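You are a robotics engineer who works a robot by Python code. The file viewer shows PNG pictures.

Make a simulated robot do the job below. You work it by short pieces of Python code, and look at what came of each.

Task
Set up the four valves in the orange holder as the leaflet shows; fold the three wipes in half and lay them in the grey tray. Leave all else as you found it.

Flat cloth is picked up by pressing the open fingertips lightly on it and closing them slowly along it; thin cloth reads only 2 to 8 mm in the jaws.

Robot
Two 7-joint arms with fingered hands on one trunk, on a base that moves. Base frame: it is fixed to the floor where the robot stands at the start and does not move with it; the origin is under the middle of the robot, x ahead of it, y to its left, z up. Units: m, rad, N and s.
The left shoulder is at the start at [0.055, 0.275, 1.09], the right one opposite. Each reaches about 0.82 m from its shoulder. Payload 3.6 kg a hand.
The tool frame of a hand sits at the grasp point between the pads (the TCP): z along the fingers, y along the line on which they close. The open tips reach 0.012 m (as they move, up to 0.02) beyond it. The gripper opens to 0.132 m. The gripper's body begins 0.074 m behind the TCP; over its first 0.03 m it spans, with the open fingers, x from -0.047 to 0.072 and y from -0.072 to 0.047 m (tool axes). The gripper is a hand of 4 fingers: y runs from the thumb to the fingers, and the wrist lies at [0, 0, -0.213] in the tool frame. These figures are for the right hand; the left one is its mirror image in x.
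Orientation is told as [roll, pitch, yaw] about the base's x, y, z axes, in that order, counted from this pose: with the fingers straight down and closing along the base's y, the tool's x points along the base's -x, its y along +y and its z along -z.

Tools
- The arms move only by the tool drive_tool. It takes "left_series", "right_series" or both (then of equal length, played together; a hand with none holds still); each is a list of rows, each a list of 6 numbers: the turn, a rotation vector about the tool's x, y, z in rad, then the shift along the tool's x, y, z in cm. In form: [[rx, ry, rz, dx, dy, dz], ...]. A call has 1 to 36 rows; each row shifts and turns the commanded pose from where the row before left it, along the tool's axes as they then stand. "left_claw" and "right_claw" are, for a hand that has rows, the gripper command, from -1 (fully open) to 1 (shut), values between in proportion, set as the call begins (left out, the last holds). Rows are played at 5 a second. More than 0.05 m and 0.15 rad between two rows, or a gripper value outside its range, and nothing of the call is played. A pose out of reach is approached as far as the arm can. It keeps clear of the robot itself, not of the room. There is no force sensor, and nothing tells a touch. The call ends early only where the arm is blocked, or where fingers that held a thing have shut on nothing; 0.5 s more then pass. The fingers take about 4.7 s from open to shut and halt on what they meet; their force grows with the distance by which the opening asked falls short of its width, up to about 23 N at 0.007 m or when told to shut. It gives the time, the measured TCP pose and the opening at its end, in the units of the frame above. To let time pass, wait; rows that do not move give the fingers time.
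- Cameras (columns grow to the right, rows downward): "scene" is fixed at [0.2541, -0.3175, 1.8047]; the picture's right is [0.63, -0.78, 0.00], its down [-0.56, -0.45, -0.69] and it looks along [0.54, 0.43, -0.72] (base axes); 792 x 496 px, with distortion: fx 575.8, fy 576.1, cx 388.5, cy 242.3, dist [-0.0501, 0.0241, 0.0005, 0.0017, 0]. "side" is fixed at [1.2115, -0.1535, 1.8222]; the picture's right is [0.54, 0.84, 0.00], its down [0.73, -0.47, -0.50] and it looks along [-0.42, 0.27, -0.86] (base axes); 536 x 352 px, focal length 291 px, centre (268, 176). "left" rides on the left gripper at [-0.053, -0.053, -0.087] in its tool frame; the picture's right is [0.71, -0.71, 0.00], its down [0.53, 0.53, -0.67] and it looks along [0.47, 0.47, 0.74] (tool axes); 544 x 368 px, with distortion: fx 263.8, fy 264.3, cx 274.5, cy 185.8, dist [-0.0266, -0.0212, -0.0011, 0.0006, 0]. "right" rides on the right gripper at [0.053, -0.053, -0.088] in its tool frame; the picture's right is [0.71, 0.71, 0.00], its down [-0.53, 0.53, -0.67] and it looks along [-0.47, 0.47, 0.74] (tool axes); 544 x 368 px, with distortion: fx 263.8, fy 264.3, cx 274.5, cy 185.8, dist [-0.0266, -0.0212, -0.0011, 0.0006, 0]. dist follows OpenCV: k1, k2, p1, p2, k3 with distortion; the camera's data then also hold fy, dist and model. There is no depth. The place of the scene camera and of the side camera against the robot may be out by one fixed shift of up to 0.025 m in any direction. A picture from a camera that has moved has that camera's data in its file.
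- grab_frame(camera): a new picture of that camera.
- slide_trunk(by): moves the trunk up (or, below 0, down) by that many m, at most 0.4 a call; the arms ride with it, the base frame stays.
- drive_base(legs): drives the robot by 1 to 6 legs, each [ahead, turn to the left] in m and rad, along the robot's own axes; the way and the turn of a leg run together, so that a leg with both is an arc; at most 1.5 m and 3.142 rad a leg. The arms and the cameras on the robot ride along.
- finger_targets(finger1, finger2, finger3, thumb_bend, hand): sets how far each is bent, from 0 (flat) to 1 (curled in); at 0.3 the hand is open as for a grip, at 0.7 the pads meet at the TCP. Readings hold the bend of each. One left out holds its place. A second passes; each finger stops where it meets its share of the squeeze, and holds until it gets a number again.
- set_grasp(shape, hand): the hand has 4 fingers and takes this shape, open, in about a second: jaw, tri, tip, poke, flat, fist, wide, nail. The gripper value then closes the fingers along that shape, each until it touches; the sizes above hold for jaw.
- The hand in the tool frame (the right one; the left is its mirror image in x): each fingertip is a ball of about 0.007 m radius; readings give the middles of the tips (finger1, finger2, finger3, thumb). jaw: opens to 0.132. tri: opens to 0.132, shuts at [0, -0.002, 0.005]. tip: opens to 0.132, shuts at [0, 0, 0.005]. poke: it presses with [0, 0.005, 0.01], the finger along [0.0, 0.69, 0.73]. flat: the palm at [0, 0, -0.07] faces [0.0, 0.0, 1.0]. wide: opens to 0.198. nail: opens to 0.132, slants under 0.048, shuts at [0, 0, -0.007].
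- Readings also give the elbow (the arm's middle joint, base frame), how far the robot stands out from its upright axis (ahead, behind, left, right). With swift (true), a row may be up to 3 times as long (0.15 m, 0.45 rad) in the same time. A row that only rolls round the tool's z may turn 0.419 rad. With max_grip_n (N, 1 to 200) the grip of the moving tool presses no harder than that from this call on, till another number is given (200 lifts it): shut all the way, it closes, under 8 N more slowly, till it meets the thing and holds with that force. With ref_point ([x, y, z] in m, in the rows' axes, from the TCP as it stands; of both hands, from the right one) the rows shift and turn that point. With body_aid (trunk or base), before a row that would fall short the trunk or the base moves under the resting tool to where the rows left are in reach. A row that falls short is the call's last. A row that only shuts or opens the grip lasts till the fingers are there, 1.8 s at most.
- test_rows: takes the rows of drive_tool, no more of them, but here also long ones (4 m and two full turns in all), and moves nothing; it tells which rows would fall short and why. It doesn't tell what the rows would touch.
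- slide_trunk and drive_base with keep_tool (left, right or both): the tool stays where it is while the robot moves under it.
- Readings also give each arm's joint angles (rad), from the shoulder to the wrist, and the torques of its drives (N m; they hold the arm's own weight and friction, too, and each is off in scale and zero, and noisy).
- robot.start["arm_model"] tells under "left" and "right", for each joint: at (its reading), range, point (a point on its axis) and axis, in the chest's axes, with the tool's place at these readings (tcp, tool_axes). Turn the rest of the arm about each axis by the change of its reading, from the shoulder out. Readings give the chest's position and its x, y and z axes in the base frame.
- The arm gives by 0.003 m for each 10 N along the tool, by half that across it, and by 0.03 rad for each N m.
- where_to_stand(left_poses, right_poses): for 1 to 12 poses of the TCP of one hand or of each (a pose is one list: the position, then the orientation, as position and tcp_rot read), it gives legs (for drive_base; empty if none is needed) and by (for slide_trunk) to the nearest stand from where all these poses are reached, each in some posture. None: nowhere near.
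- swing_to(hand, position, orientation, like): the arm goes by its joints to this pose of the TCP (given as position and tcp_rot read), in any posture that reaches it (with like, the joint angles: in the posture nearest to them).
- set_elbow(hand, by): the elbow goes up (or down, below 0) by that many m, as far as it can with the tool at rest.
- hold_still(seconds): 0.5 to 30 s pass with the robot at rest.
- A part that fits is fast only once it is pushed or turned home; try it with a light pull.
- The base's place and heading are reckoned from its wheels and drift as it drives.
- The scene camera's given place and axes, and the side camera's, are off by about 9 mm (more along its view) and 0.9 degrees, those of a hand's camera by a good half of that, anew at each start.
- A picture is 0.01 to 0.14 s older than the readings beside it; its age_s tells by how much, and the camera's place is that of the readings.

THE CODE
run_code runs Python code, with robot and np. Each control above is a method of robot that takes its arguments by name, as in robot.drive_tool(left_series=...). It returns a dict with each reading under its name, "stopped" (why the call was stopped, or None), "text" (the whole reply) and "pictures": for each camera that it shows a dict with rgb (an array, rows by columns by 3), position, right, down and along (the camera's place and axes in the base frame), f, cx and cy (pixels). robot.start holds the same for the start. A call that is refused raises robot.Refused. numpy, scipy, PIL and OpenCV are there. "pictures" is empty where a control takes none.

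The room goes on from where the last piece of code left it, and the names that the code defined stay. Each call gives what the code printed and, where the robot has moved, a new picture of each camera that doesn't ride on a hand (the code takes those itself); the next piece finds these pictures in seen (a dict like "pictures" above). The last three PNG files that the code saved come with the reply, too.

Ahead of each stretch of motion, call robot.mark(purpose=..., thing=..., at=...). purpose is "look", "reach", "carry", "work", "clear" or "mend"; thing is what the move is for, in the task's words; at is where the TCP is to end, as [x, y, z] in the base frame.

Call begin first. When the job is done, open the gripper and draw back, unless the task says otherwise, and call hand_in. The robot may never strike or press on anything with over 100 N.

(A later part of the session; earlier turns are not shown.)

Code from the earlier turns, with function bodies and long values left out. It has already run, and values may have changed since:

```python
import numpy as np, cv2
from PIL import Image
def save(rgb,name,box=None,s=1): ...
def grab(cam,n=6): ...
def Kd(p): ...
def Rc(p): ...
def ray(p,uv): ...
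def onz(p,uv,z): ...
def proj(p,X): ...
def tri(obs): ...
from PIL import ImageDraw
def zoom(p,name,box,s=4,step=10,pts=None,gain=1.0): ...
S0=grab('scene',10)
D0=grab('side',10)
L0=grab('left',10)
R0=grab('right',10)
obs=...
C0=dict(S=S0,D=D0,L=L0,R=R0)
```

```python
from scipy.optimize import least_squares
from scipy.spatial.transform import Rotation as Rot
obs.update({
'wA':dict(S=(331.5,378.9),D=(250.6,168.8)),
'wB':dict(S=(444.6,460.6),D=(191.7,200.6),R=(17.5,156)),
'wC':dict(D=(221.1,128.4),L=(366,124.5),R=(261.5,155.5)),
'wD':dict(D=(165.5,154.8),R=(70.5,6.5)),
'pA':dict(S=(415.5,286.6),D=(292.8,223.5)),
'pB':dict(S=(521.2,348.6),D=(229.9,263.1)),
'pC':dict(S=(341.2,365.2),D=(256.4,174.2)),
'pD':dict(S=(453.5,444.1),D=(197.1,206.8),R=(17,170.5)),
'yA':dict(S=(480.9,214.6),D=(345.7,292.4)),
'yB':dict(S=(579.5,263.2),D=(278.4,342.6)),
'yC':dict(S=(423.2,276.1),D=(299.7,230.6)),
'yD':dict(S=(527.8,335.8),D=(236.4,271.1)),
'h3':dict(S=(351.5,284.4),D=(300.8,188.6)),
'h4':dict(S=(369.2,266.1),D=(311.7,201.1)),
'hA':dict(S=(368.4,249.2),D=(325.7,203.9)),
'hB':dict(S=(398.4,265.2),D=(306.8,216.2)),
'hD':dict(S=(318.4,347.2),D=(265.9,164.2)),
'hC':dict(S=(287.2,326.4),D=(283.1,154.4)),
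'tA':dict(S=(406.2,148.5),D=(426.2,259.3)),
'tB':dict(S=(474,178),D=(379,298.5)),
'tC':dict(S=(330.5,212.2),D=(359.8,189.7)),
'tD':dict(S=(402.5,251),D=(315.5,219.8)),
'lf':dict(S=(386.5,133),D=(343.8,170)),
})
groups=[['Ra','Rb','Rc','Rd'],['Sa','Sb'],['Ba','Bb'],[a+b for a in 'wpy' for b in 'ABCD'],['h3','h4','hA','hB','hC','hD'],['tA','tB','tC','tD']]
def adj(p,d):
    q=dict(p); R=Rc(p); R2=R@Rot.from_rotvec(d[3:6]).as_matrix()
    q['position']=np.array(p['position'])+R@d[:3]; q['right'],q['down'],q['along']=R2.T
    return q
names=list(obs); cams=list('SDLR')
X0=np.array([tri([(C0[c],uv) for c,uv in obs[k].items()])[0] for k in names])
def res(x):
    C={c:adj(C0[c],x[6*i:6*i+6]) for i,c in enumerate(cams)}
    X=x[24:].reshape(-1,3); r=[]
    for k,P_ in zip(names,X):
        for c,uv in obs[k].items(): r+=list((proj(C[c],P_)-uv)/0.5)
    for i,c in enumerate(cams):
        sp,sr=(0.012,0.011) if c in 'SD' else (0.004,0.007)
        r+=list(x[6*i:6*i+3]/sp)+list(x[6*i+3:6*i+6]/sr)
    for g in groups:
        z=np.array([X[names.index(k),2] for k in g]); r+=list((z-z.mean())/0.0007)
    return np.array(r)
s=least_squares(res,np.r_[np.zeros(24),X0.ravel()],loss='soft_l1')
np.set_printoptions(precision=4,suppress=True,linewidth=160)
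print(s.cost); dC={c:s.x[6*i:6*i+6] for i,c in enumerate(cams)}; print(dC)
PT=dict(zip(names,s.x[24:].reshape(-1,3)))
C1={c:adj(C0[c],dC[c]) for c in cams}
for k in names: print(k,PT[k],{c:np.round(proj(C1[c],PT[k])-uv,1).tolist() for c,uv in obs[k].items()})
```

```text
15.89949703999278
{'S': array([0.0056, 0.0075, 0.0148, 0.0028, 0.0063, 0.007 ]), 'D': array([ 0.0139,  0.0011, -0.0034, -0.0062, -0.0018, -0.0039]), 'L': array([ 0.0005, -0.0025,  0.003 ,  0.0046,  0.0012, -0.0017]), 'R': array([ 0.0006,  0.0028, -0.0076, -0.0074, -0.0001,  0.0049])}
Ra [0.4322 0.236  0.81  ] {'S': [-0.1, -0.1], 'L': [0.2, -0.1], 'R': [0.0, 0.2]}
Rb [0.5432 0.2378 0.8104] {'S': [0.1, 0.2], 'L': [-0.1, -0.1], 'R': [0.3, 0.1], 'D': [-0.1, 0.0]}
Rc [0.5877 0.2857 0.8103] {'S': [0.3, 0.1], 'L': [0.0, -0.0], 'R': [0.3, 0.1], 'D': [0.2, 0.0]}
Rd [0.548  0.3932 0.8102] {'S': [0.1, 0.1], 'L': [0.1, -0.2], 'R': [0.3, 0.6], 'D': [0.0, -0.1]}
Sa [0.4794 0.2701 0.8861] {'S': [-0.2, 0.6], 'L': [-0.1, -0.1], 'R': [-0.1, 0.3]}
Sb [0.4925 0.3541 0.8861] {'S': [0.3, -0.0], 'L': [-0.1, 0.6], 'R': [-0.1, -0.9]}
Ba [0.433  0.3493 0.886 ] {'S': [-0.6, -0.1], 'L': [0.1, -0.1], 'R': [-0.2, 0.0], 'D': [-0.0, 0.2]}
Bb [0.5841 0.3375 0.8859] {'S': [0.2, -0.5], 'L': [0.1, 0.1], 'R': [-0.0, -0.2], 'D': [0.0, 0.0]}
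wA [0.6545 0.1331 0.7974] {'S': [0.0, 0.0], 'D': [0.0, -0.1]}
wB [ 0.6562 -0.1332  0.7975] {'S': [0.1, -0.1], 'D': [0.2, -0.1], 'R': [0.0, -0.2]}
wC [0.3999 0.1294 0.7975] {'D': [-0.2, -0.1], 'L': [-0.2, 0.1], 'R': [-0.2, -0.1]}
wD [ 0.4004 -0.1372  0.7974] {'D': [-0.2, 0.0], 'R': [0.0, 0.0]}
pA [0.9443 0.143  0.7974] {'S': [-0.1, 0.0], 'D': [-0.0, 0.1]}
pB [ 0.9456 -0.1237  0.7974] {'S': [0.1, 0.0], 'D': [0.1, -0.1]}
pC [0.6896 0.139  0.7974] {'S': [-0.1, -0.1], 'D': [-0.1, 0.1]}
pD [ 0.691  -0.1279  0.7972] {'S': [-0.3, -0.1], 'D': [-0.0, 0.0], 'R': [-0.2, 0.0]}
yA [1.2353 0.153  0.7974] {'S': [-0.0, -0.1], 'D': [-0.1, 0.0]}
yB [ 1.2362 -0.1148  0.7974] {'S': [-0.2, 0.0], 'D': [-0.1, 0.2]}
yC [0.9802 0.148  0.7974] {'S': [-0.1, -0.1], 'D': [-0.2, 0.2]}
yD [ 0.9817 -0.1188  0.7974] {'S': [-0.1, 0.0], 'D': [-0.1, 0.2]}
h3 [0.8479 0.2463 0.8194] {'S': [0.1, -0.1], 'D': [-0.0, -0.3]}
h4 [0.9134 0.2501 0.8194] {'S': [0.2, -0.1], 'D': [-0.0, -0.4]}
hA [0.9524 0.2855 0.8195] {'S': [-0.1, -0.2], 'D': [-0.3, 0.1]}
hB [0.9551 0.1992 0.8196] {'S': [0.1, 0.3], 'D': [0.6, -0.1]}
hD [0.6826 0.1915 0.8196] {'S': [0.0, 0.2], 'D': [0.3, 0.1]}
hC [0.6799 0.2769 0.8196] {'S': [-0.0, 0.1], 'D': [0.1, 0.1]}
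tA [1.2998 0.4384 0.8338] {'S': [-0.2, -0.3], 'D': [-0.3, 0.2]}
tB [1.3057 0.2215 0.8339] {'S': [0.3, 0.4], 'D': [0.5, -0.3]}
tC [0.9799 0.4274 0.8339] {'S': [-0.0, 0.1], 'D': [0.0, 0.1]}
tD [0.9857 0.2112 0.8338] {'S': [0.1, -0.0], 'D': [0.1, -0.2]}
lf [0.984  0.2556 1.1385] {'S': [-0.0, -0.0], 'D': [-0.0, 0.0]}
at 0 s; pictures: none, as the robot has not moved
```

```python
S1,D1,L1,R1=[C1[c] for c in 'SDLR']
print('shelf front right',tri([(S1,(393.5,131.5)),(D1,(349,177))]))
for nm,p,uv in [('D front left',D1,(257.5,80)),('D back right',D1,(402,142)),('S back left',S1,(131,218)),('D leaf bl',D1,(260,81))]:
    print(nm,onz(p,uv,1.135))
for uv in [(100,82),]:
    for z in (1.3,1.35,1.4,1.45): print('leaf top left',onz(S1,uv,z),'top right',onz(D1,(427,71),z))
def ortho(p,x0,x1,y0,y1,z,res=0.001):
    xs=np.arange(x0,x1,res); ys=np.arange(y1,y0,-res)
    XX,YY=np.meshgrid(xs,ys); uv=proj(p,np.c_[XX.ravel(),YY.ravel(),np.full(XX.size,z)]).astype(np.float32)
    return cv2.remap(p['rgb'],uv[:,0].reshape(XX.shape),uv[:,1].reshape(XX.shape),cv2.INTER_CUBIC)
def osave(p,name,x0,x1,y0,y1,z,res=0.001,step=0.1,gain=1.3,pts=None):
    im=Image.fromarray(np.clip(ortho(p,x0,x1,y0,y1,z,res)*gain,0,255).astype(np.uint8)); d=ImageDraw.Draw(im)
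    for x in np.arange(np.ceil(x0/step)*step,x1,step):
        X=(x-x0)/res; d.line([(X,0),(X,8)],fill=(255,255,0)); d.text((X-10,9),'%.2f'%x,fill=(255,255,0))
        for y in np.arange(np.ceil(y0/step)*step,y1,step):
            Y=(y1-y)/res; d.line([(X-3,Y),(X+3,Y)],fill=(0,255,255)); d.line([(X,Y-3),(X,Y+3)],fill=(0,255,255))
    for y in np.arange(np.ceil(y0/step)*step,y1,step):
        Y=(y1-y)/res; d.text((2,Y-5),'%.2f'%y,fill=(255,255,0))
    if pts is not None:
        for q in np.atleast_2d(pts):
            X=(q[0]-x0)/res;Y=(y1-q[1])/res; d.ellipse([X-2,Y-2,X+2,Y+2],fill=(255,0,0))
    im.save(name)
osave(S1,'a.png',0.2,1.9,-0.6,0.6,0.797,0.0013)
osave(D1,'b.png',-0.4,1.7,-1.3,0.6,0.797,0.0017)
zoom(D0,'c.png',(0,0,300,260),4,20,gain=1.4)
```

```text
shelf front right (array([1.0064, 0.257 , 1.1299]), [0.0011, 0.0011])
D front left [0.5517 0.2415 1.135 ]
D back right [1.0002 0.4637 1.135 ]
S back left [0.5371 0.4456 1.135 ]
D leaf bl [0.5604 0.2461 1.135 ]
leaf top left [0.6274 0.5783 1.3   ] top right [0.9222 0.5427 1.3   ]
leaf top left [0.59   0.4866 1.35  ] top right [0.9507 0.4773 1.35  ]
leaf top left [0.5526 0.3948 1.4   ] top right [0.9792 0.4119 1.4   ]
leaf top left [0.5151 0.303  1.45  ] top right [1.0077 0.3465 1.45  ]
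at 0 s; pictures: a.png, b.png, c.png
```

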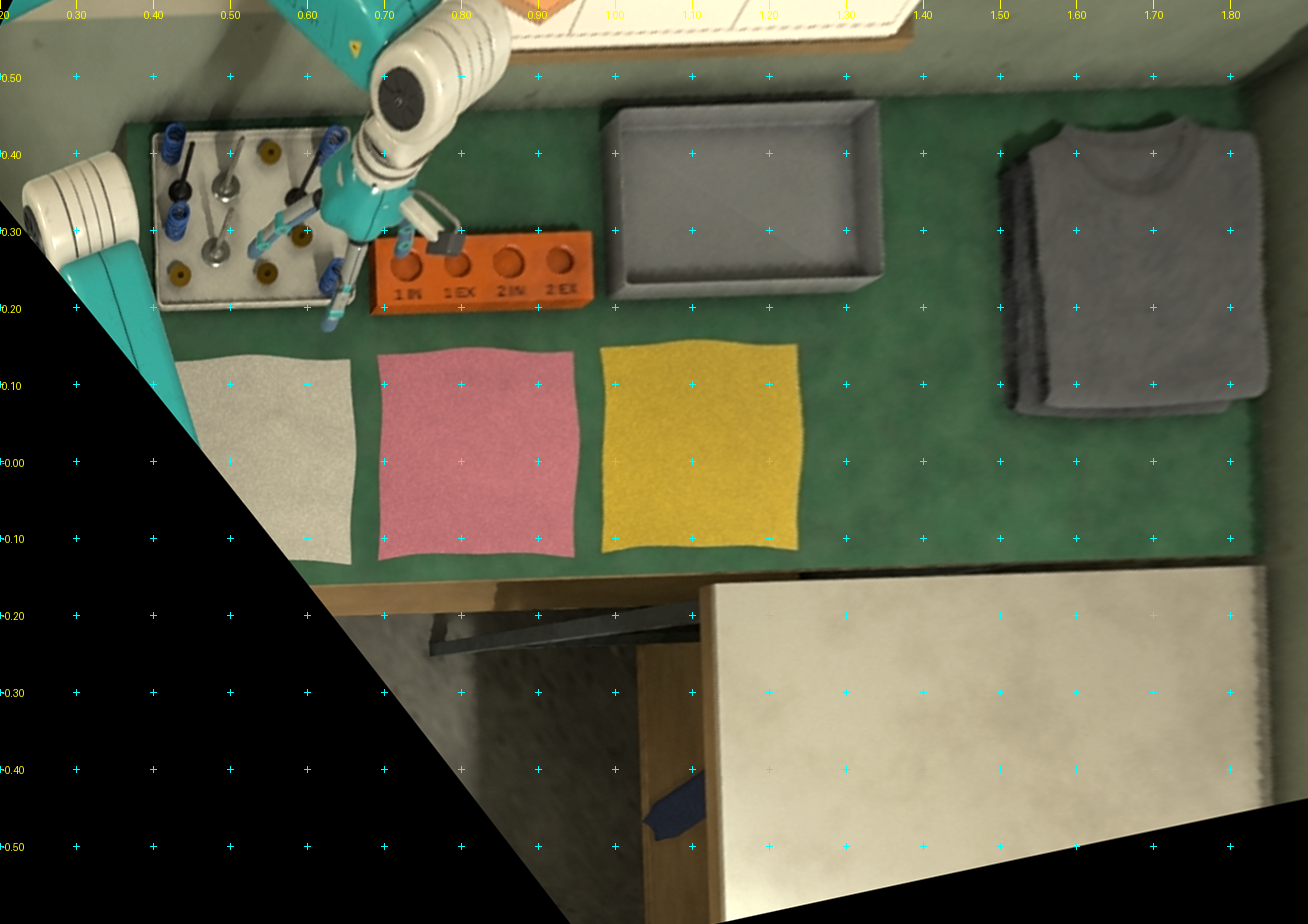

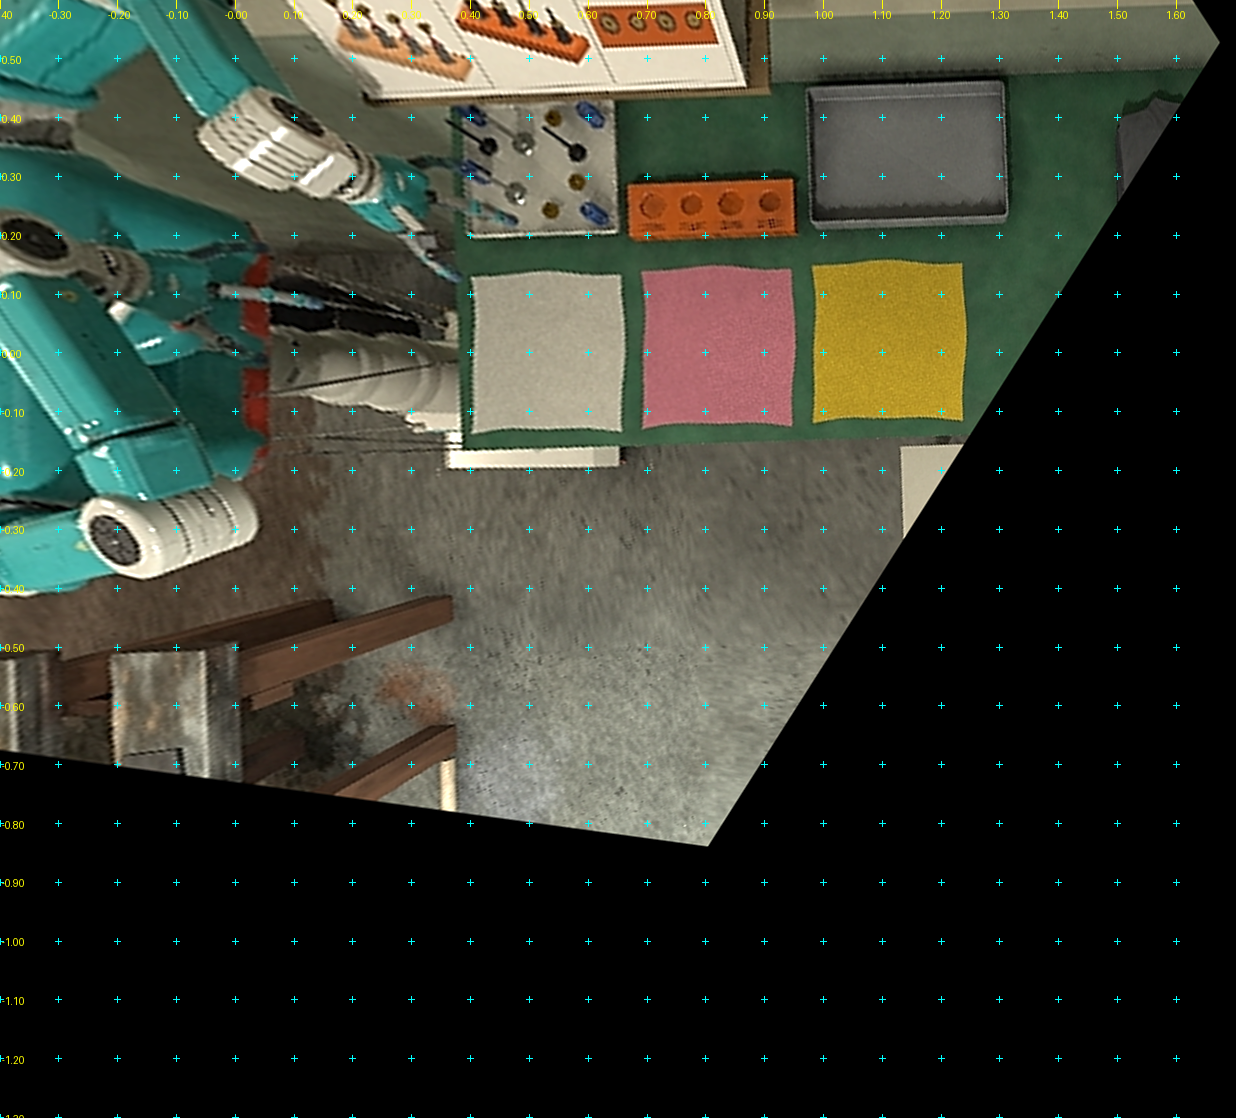

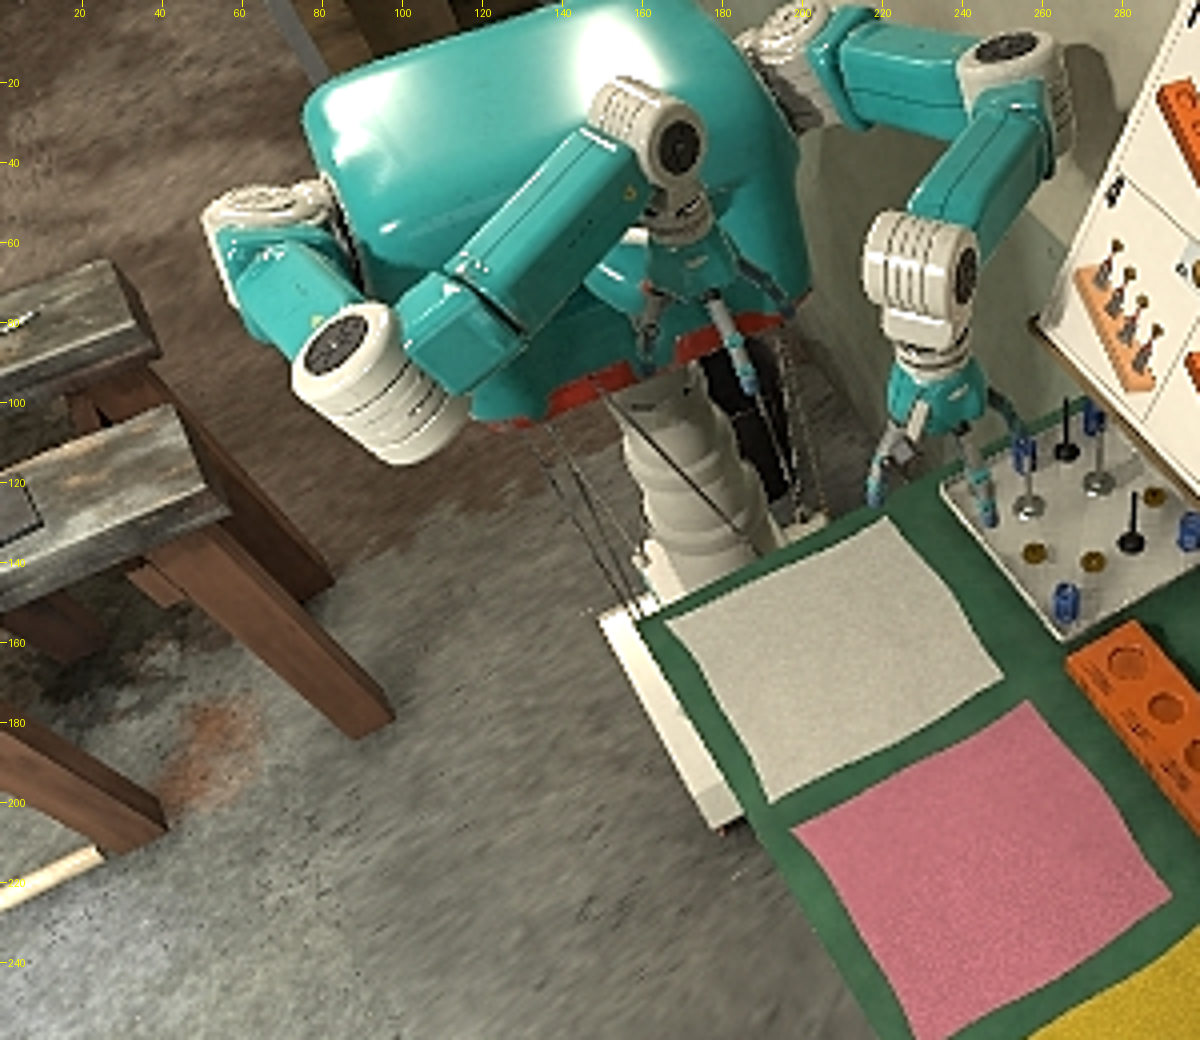

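```python
for z in (0.1,0.15,0.2,0.25,0.3): print(z,[onz(D1,uv,z)[:2] for uv in [(149,155),(172,199.5),(178.5,207),(185,196),(163,149)]])
print('sawhorse feet',[onz(D1,uv,0)[:2] for uv in [(98,179),(88,184),(41,206),(83,145)]],'top',[onz(D1,(56,128),z)[:2] for z in (0.5,0.6,0.7)])
print('table leg',onz(S1,(533,456),0))
R0m=np.diag([-1.,1,-1])
def rpy2R(r): return Rot.from_euler('xyz',r).as_matrix()@R0m
def R2rpy(R): return Rot.from_matrix(R@R0m.T).as_euler('xyz')
def pose(p,r): return [float(v) for v in list(p)+list(r)]
t=0.22
picks=[[0.432,0.236,0.81],[0.548,0.393,0.81],[0.62,0.39,0.83],[0.42,0.39,0.83],[0.584,0.338,0.84]]
places=[[0.717,0.238,0.92],[0.913,0.25,0.92]]
for nm,ps in [('picks',[pose(p,[0,0,0]) for p in picks]),('places',[pose(p,[t,0,0]) for p in places]),('all',[pose(p,[0,0,0]) for p in picks]+[pose(p,[t,0,0]) for p in places])]:
    for h in ('left','right'):
        r=robot.where_to_stand(**{h+'_poses':ps}); print(nm,h,r['text'])
zoom(R0,'a.png',(0,0,544,368),2.3,40,gain=1.8)
zoom(L0,'b.png',(0,0,544,368),2.3,40,gain=1.5)
```

```text
0.1 [array([-0.2183, -0.232 ]), array([ 0.1961, -0.2331]), array([ 0.2682, -0.219 ]), array([ 0.2183, -0.1508]), array([-0.2137, -0.1277])]
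0.15 [array([-0.1765, -0.2294]), array([ 0.2258, -0.2305]), array([ 0.2958, -0.2168]), array([ 0.2474, -0.1506]), array([-0.1721, -0.1281])]
0.2 [array([-0.1348, -0.2269]), array([ 0.2555, -0.2279]), array([ 0.3235, -0.2146]), array([ 0.2765, -0.1504]), array([-0.1305, -0.1286])]
0.25 [array([-0.0931, -0.2243]), array([ 0.2852, -0.2253]), array([ 0.3511, -0.2124]), array([ 0.3056, -0.1502]), array([-0.0889, -0.129 ])]
0.3 [array([-0.0513, -0.2217]), array([ 0.315 , -0.2227]), array([ 0.3787, -0.2102]), array([ 0.3346, -0.15  ]), array([-0.0473, -0.1295])]
sawhorse feet [array([-0.3005, -0.6223]), array([-0.2979, -0.6942]), array([-0.298 , -1.0121]), array([-0.6632, -0.6322])] top [array([-0.3538, -0.5976]), array([-0.2349, -0.5633]), array([-0.116, -0.529])]
table leg [ 1.1599 -0.1981  0.    ]
picks left legs: [[0.0, 0.785], [0.1061, 0.0], [0.0, -0.785]]
by: -0.1
picks right legs: [[0.0, 1.571]]
by: 0.0
places left legs: [[0.0, -0.644], [0.75, 0.0], [0.0, 0.644]]
by: 0.0
places right legs: [[0.0, 0.785], [0.1061, 0.0], [0.0, 0.785]]
by: 0.0
all left legs: [[0.0, -0.895], [0.4802, 0.0], [0.0, 0.372]]
by: 0.0
all right legs: None
by: None
at 0 s; pictures: scene, side, a.png, b.png
```

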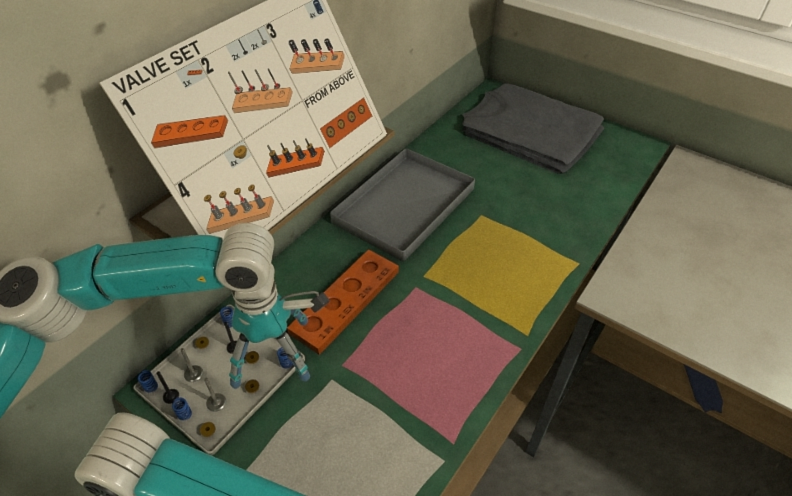

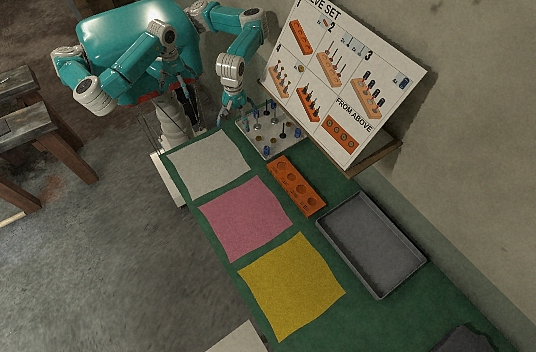

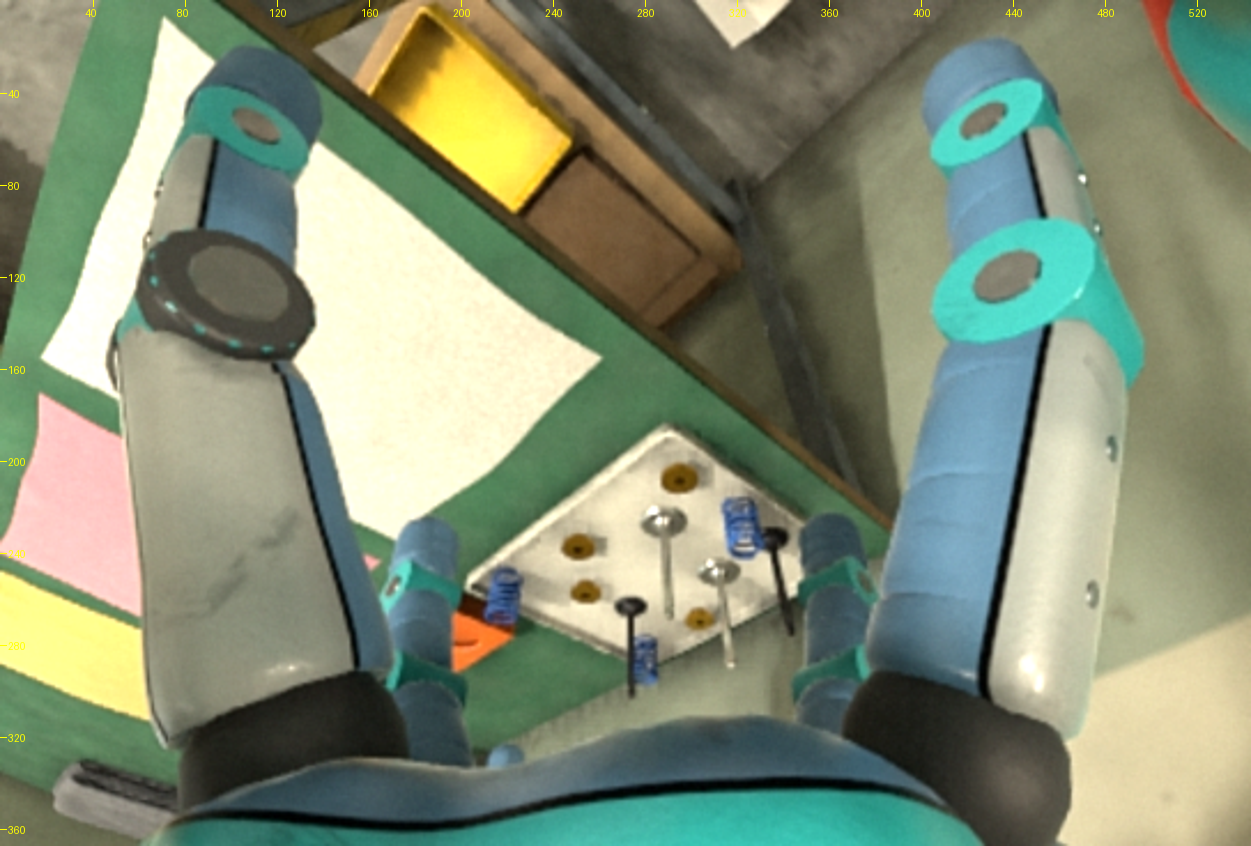

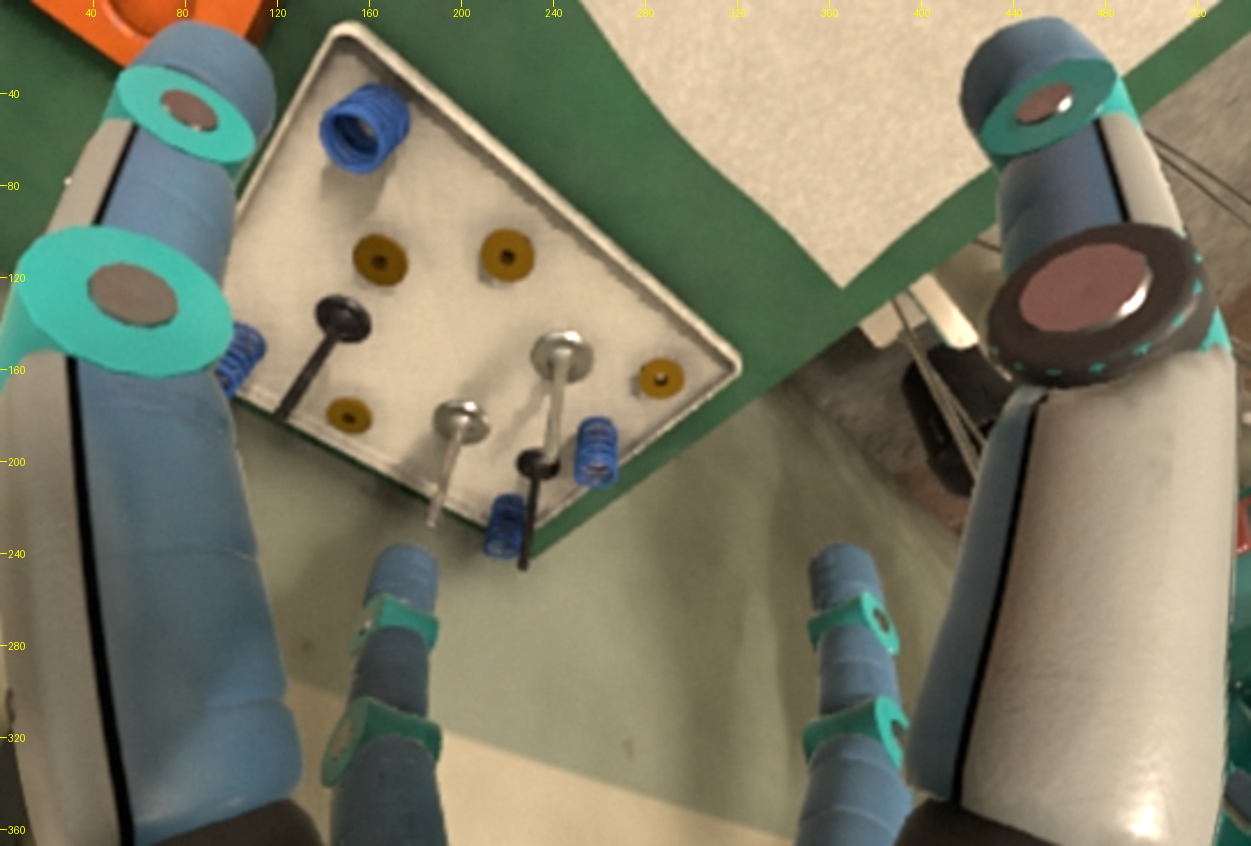

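```python
AM=robot.start['arm_model']
def fk_chest(h,q):
    m=AM[h]; T=np.eye(4); pts=[];axs=[]
    for i in range(7):
        a=np.array(m['axis'][i],float);a/=np.linalg.norm(a);p=np.array(m['point'][i])
        pts.append(T[:3,:3]@p+T[:3,3]);axs.append(T[:3,:3]@a)
        R=Rot.from_rotvec(a*(q[i]-m['at'][i])).as_matrix();Ti=np.eye(4);Ti[:3,:3]=R;Ti[:3,3]=p-R@p;T=T@Ti
    return T[:3,:3]@np.array(m['tcp'])+T[:3,3],T[:3,:3]@np.array(m['tool_axes']).T,np.array(pts),np.array(axs)
def fk(h,q,cp,cR):
    p,R,pts,axs=fk_chest(h,q); return cp+cR@p,cR@R,cp+pts@cR.T,axs@cR.T
ST=robot.start
def chest(st): return np.array(st['chest position']),np.array(st['chest axes']).T
p,R,pts,axs=fk('left',ST['left_joint angles'],*chest(ST)); print(p,R2rpy(R),pts,axs)
def circ(c,a,r,n=40):
    a=np.array(a,float);a/=np.linalg.norm(a);u=np.cross(a,[0.3,0.5,0.81]);u/=np.linalg.norm(u);v=np.cross(a,u)
    t=np.linspace(0,2*np.pi,n,endpoint=False);return np.array(c)+r*(np.outer(np.cos(t),u)+np.outer(np.sin(t),v))
W=np.r_[circ(pts[5]+0.035*axs[5],axs[5],0.035),circ(pts[5]-0.035*axs[5],axs[5],0.035),circ(pts[6],axs[6],0.033),circ(p-0.114*R[:,2],R[:,2],0.045),[p+R@np.array(t) for t in ST['left_fingertips']]]
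zoom(S1,'a.png',(180,200,350,400),5,20,pts=proj(S1,W),gain=1.1)
zoom(D1,'b.png',(195,30,275,145),9,10,pts=proj(D1,W),gain=1.1)
sp={'Pa':dict(S=(179.8,402.3),L=(258.5,204),R=(323,237)),'Pb':dict(S=(144.2,376.3),L=(218,236)),'Pc':dict(L=(152.2,58.5),R=(217.3,267.5),D=(266,148)),'Pd':dict(S=(226,311.7),R=(279.7,294.5),D=(297.8,129.8))}
for k,o in sp.items():
    X,e=tri([(C1[c],uv) for c,uv in o.items()]);PT[k]=X;print(k,X,e)
W=[]
for k in ('Ra','Rb','Rc','Rd'): W+=[circ(PT[k],[0,0,1],0.014,16),circ(PT[k],[0,0,1],0.004,8)]
for k in ('Sa','Sb'): W+=[circ([*PT[k][:2],0.803],[0,0,1],0.018,16),circ(PT[k],[0,0,1],0.003,6)]
for k in ('Ba','Bb'): W+=[circ([*PT[k][:2],0.803],[0,0,1],0.015,16),circ(PT[k],[0,0,1],0.003,6)]
for k in sp: W+=[circ(PT[k],[0,0,1],0.013,16),circ([*PT[k][:2],0.80],[0,0,1],0.013,16)]
zoom(L1,'c.png',(80,0,340,260),4.5,20,gain=1.3,pts=proj(L1,np.vstack(W)))
```

```text
[0.5441 0.1487 1.0133] [-0.0007  0.0085  0.0009] [[0.0339 0.2146 1.0675]
 [0.0548 0.2752 1.0901]
 [0.139  0.3065 1.1163]
 [0.3454 0.3521 1.1787]
 [0.4241 0.2997 1.1988]
 [0.5458 0.1488 1.2262]
 [0.5454 0.1488 1.1712]] [[-0.0194 -0.9553 -0.2949]
 [-0.1854 -0.2865  0.94  ]
 [-0.9    -0.3346 -0.2795]
 [ 0.279   0.0509 -0.959 ]
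 [-0.6218  0.7706 -0.14  ]
 [ 0.7789  0.6272 -0.007 ]
 [ 0.0085  0.0007  1.    ]]
Pa [0.4274 0.2973 0.8396] [0.0014, 0.0009, 0.0007]
Pb [0.4207 0.3984 0.8358] [0.0, 0.0]
Pc [0.6256 0.2262 0.8402] [0.0011, 0.0008, 0.0005]
Pd [0.6192 0.391  0.8411] [0.0014, 0.0007, 0.0012]
at 0 s; pictures: a.png, b.png, c.png
```

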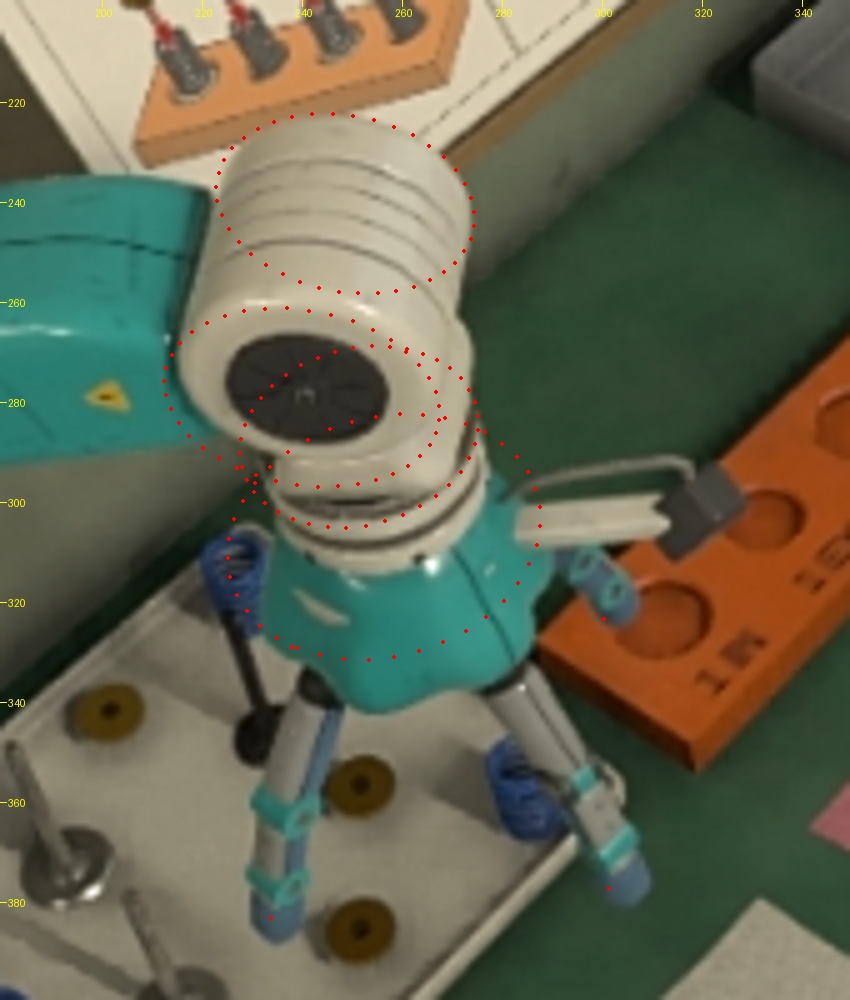

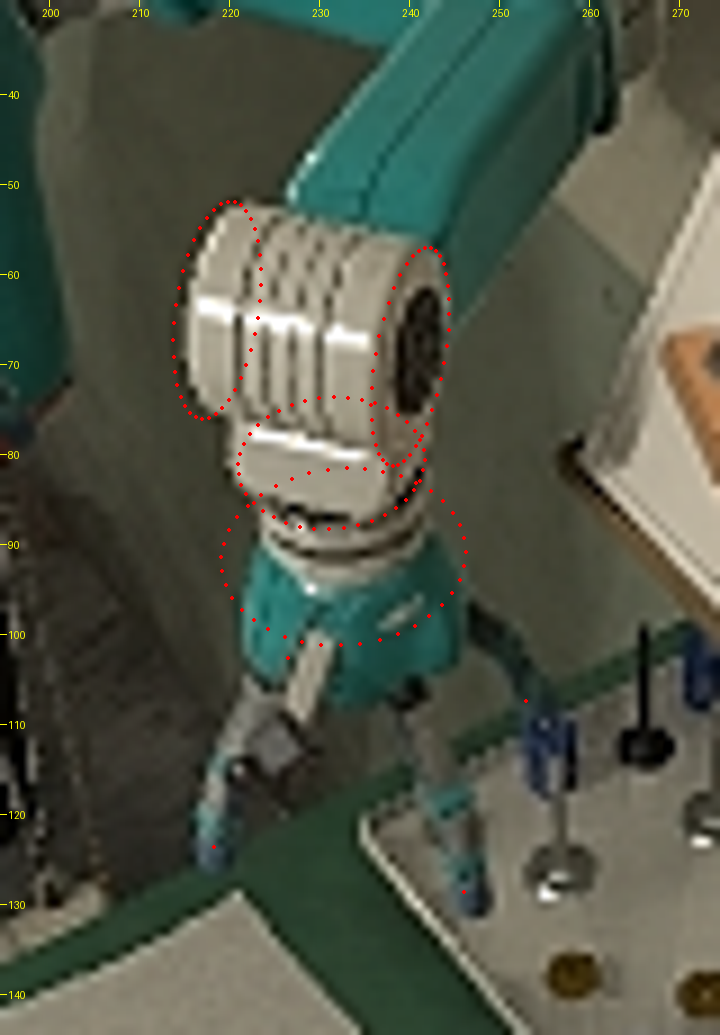

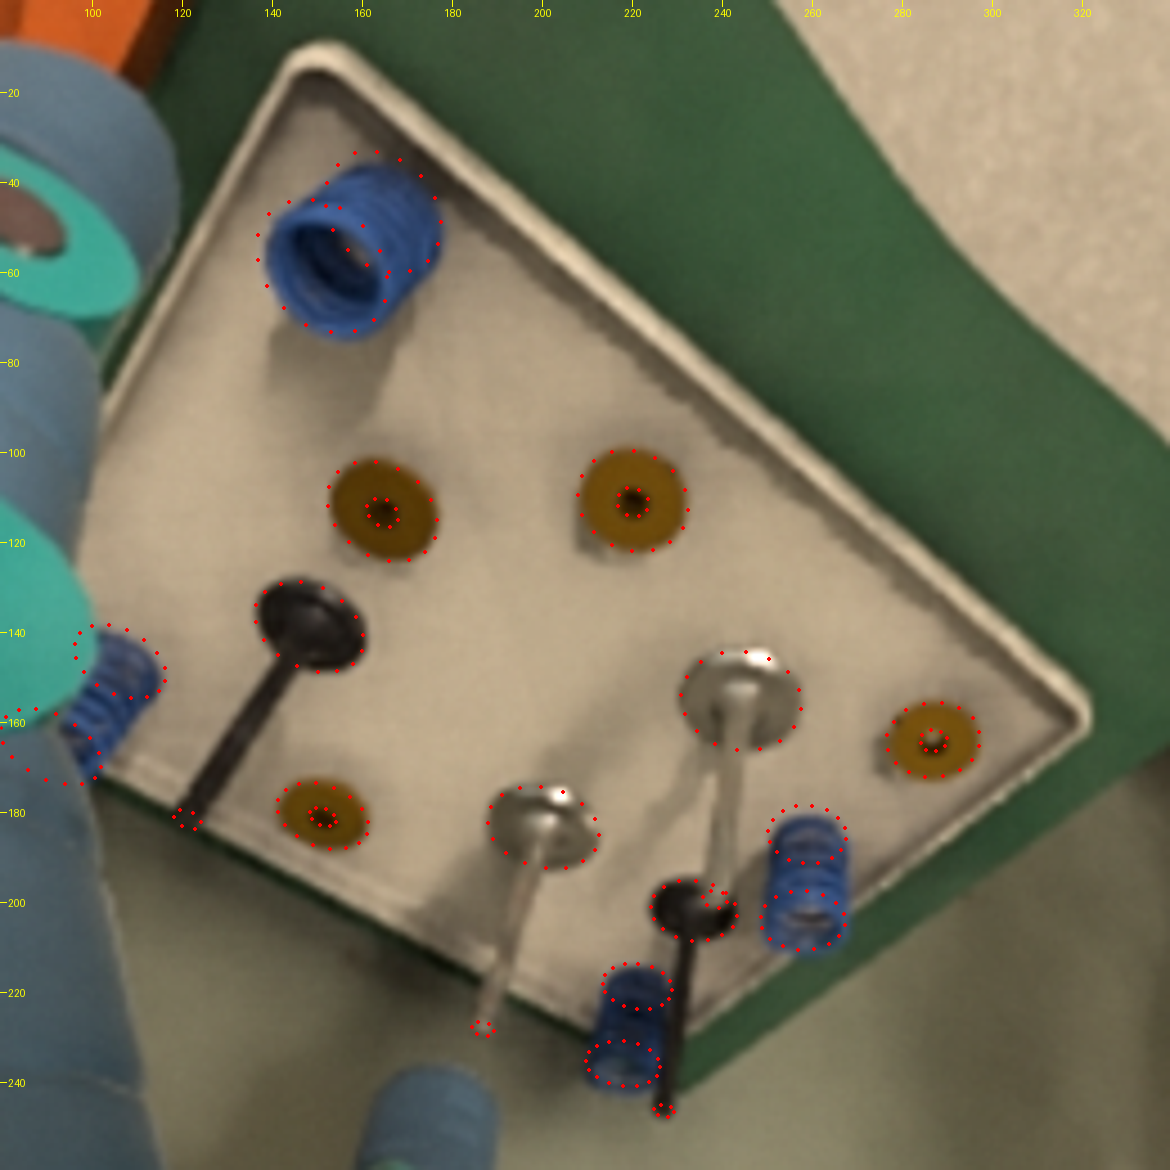

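```python
zoom(S1,'a.png',(350,105,410,165),16,5,gain=1.2)
zoom(D1,'b.png',(330,125,415,190),14,5,gain=1.4)
osave(S1,'c.png',0.66,0.98,0.17,0.31,0.8195,0.00025,0.02)
print([onz(D1,uv,z) for z in (0.8,0.85,0.9) for uv in [(117,104),(201,78)]])
print('leg',[onz(R1,(320,82),z) for z in (0,0.1)],'bench end',onz(R1,(120,22),0.797),onz(R1,(386,227),0.797),onz(D1,(159,154),0.797))
print('wall',onz(S1,(112,396),0.797),onz(S1,(290,240),0.797),onz(L1,(230,242),0.797))
```

```text
[array([ 0.0074, -0.2176,  0.8   ]), array([0.0614, 0.1957, 0.8   ]), array([ 0.0667, -0.214 ,  0.85  ]), array([0.118 , 0.1791, 0.85  ]), array([ 0.1259, -0.2104,  0.9   ]), array([0.1746, 0.1626, 0.9   ])]
leg [array([0.3852, 0.4208, 0.    ]), array([0.3713, 0.3814, 0.1   ])] bench end [ 0.3793 -0.0909  0.797 ] [0.3559 0.4077 0.797 ] [ 0.3815 -0.1583  0.797 ]
wall [0.3615 0.4401 0.797 ] [0.8745 0.4672 0.797 ] [0.3668 0.4427 0.797 ]
at 0 s; pictures: a.png, b.png, c.png
```

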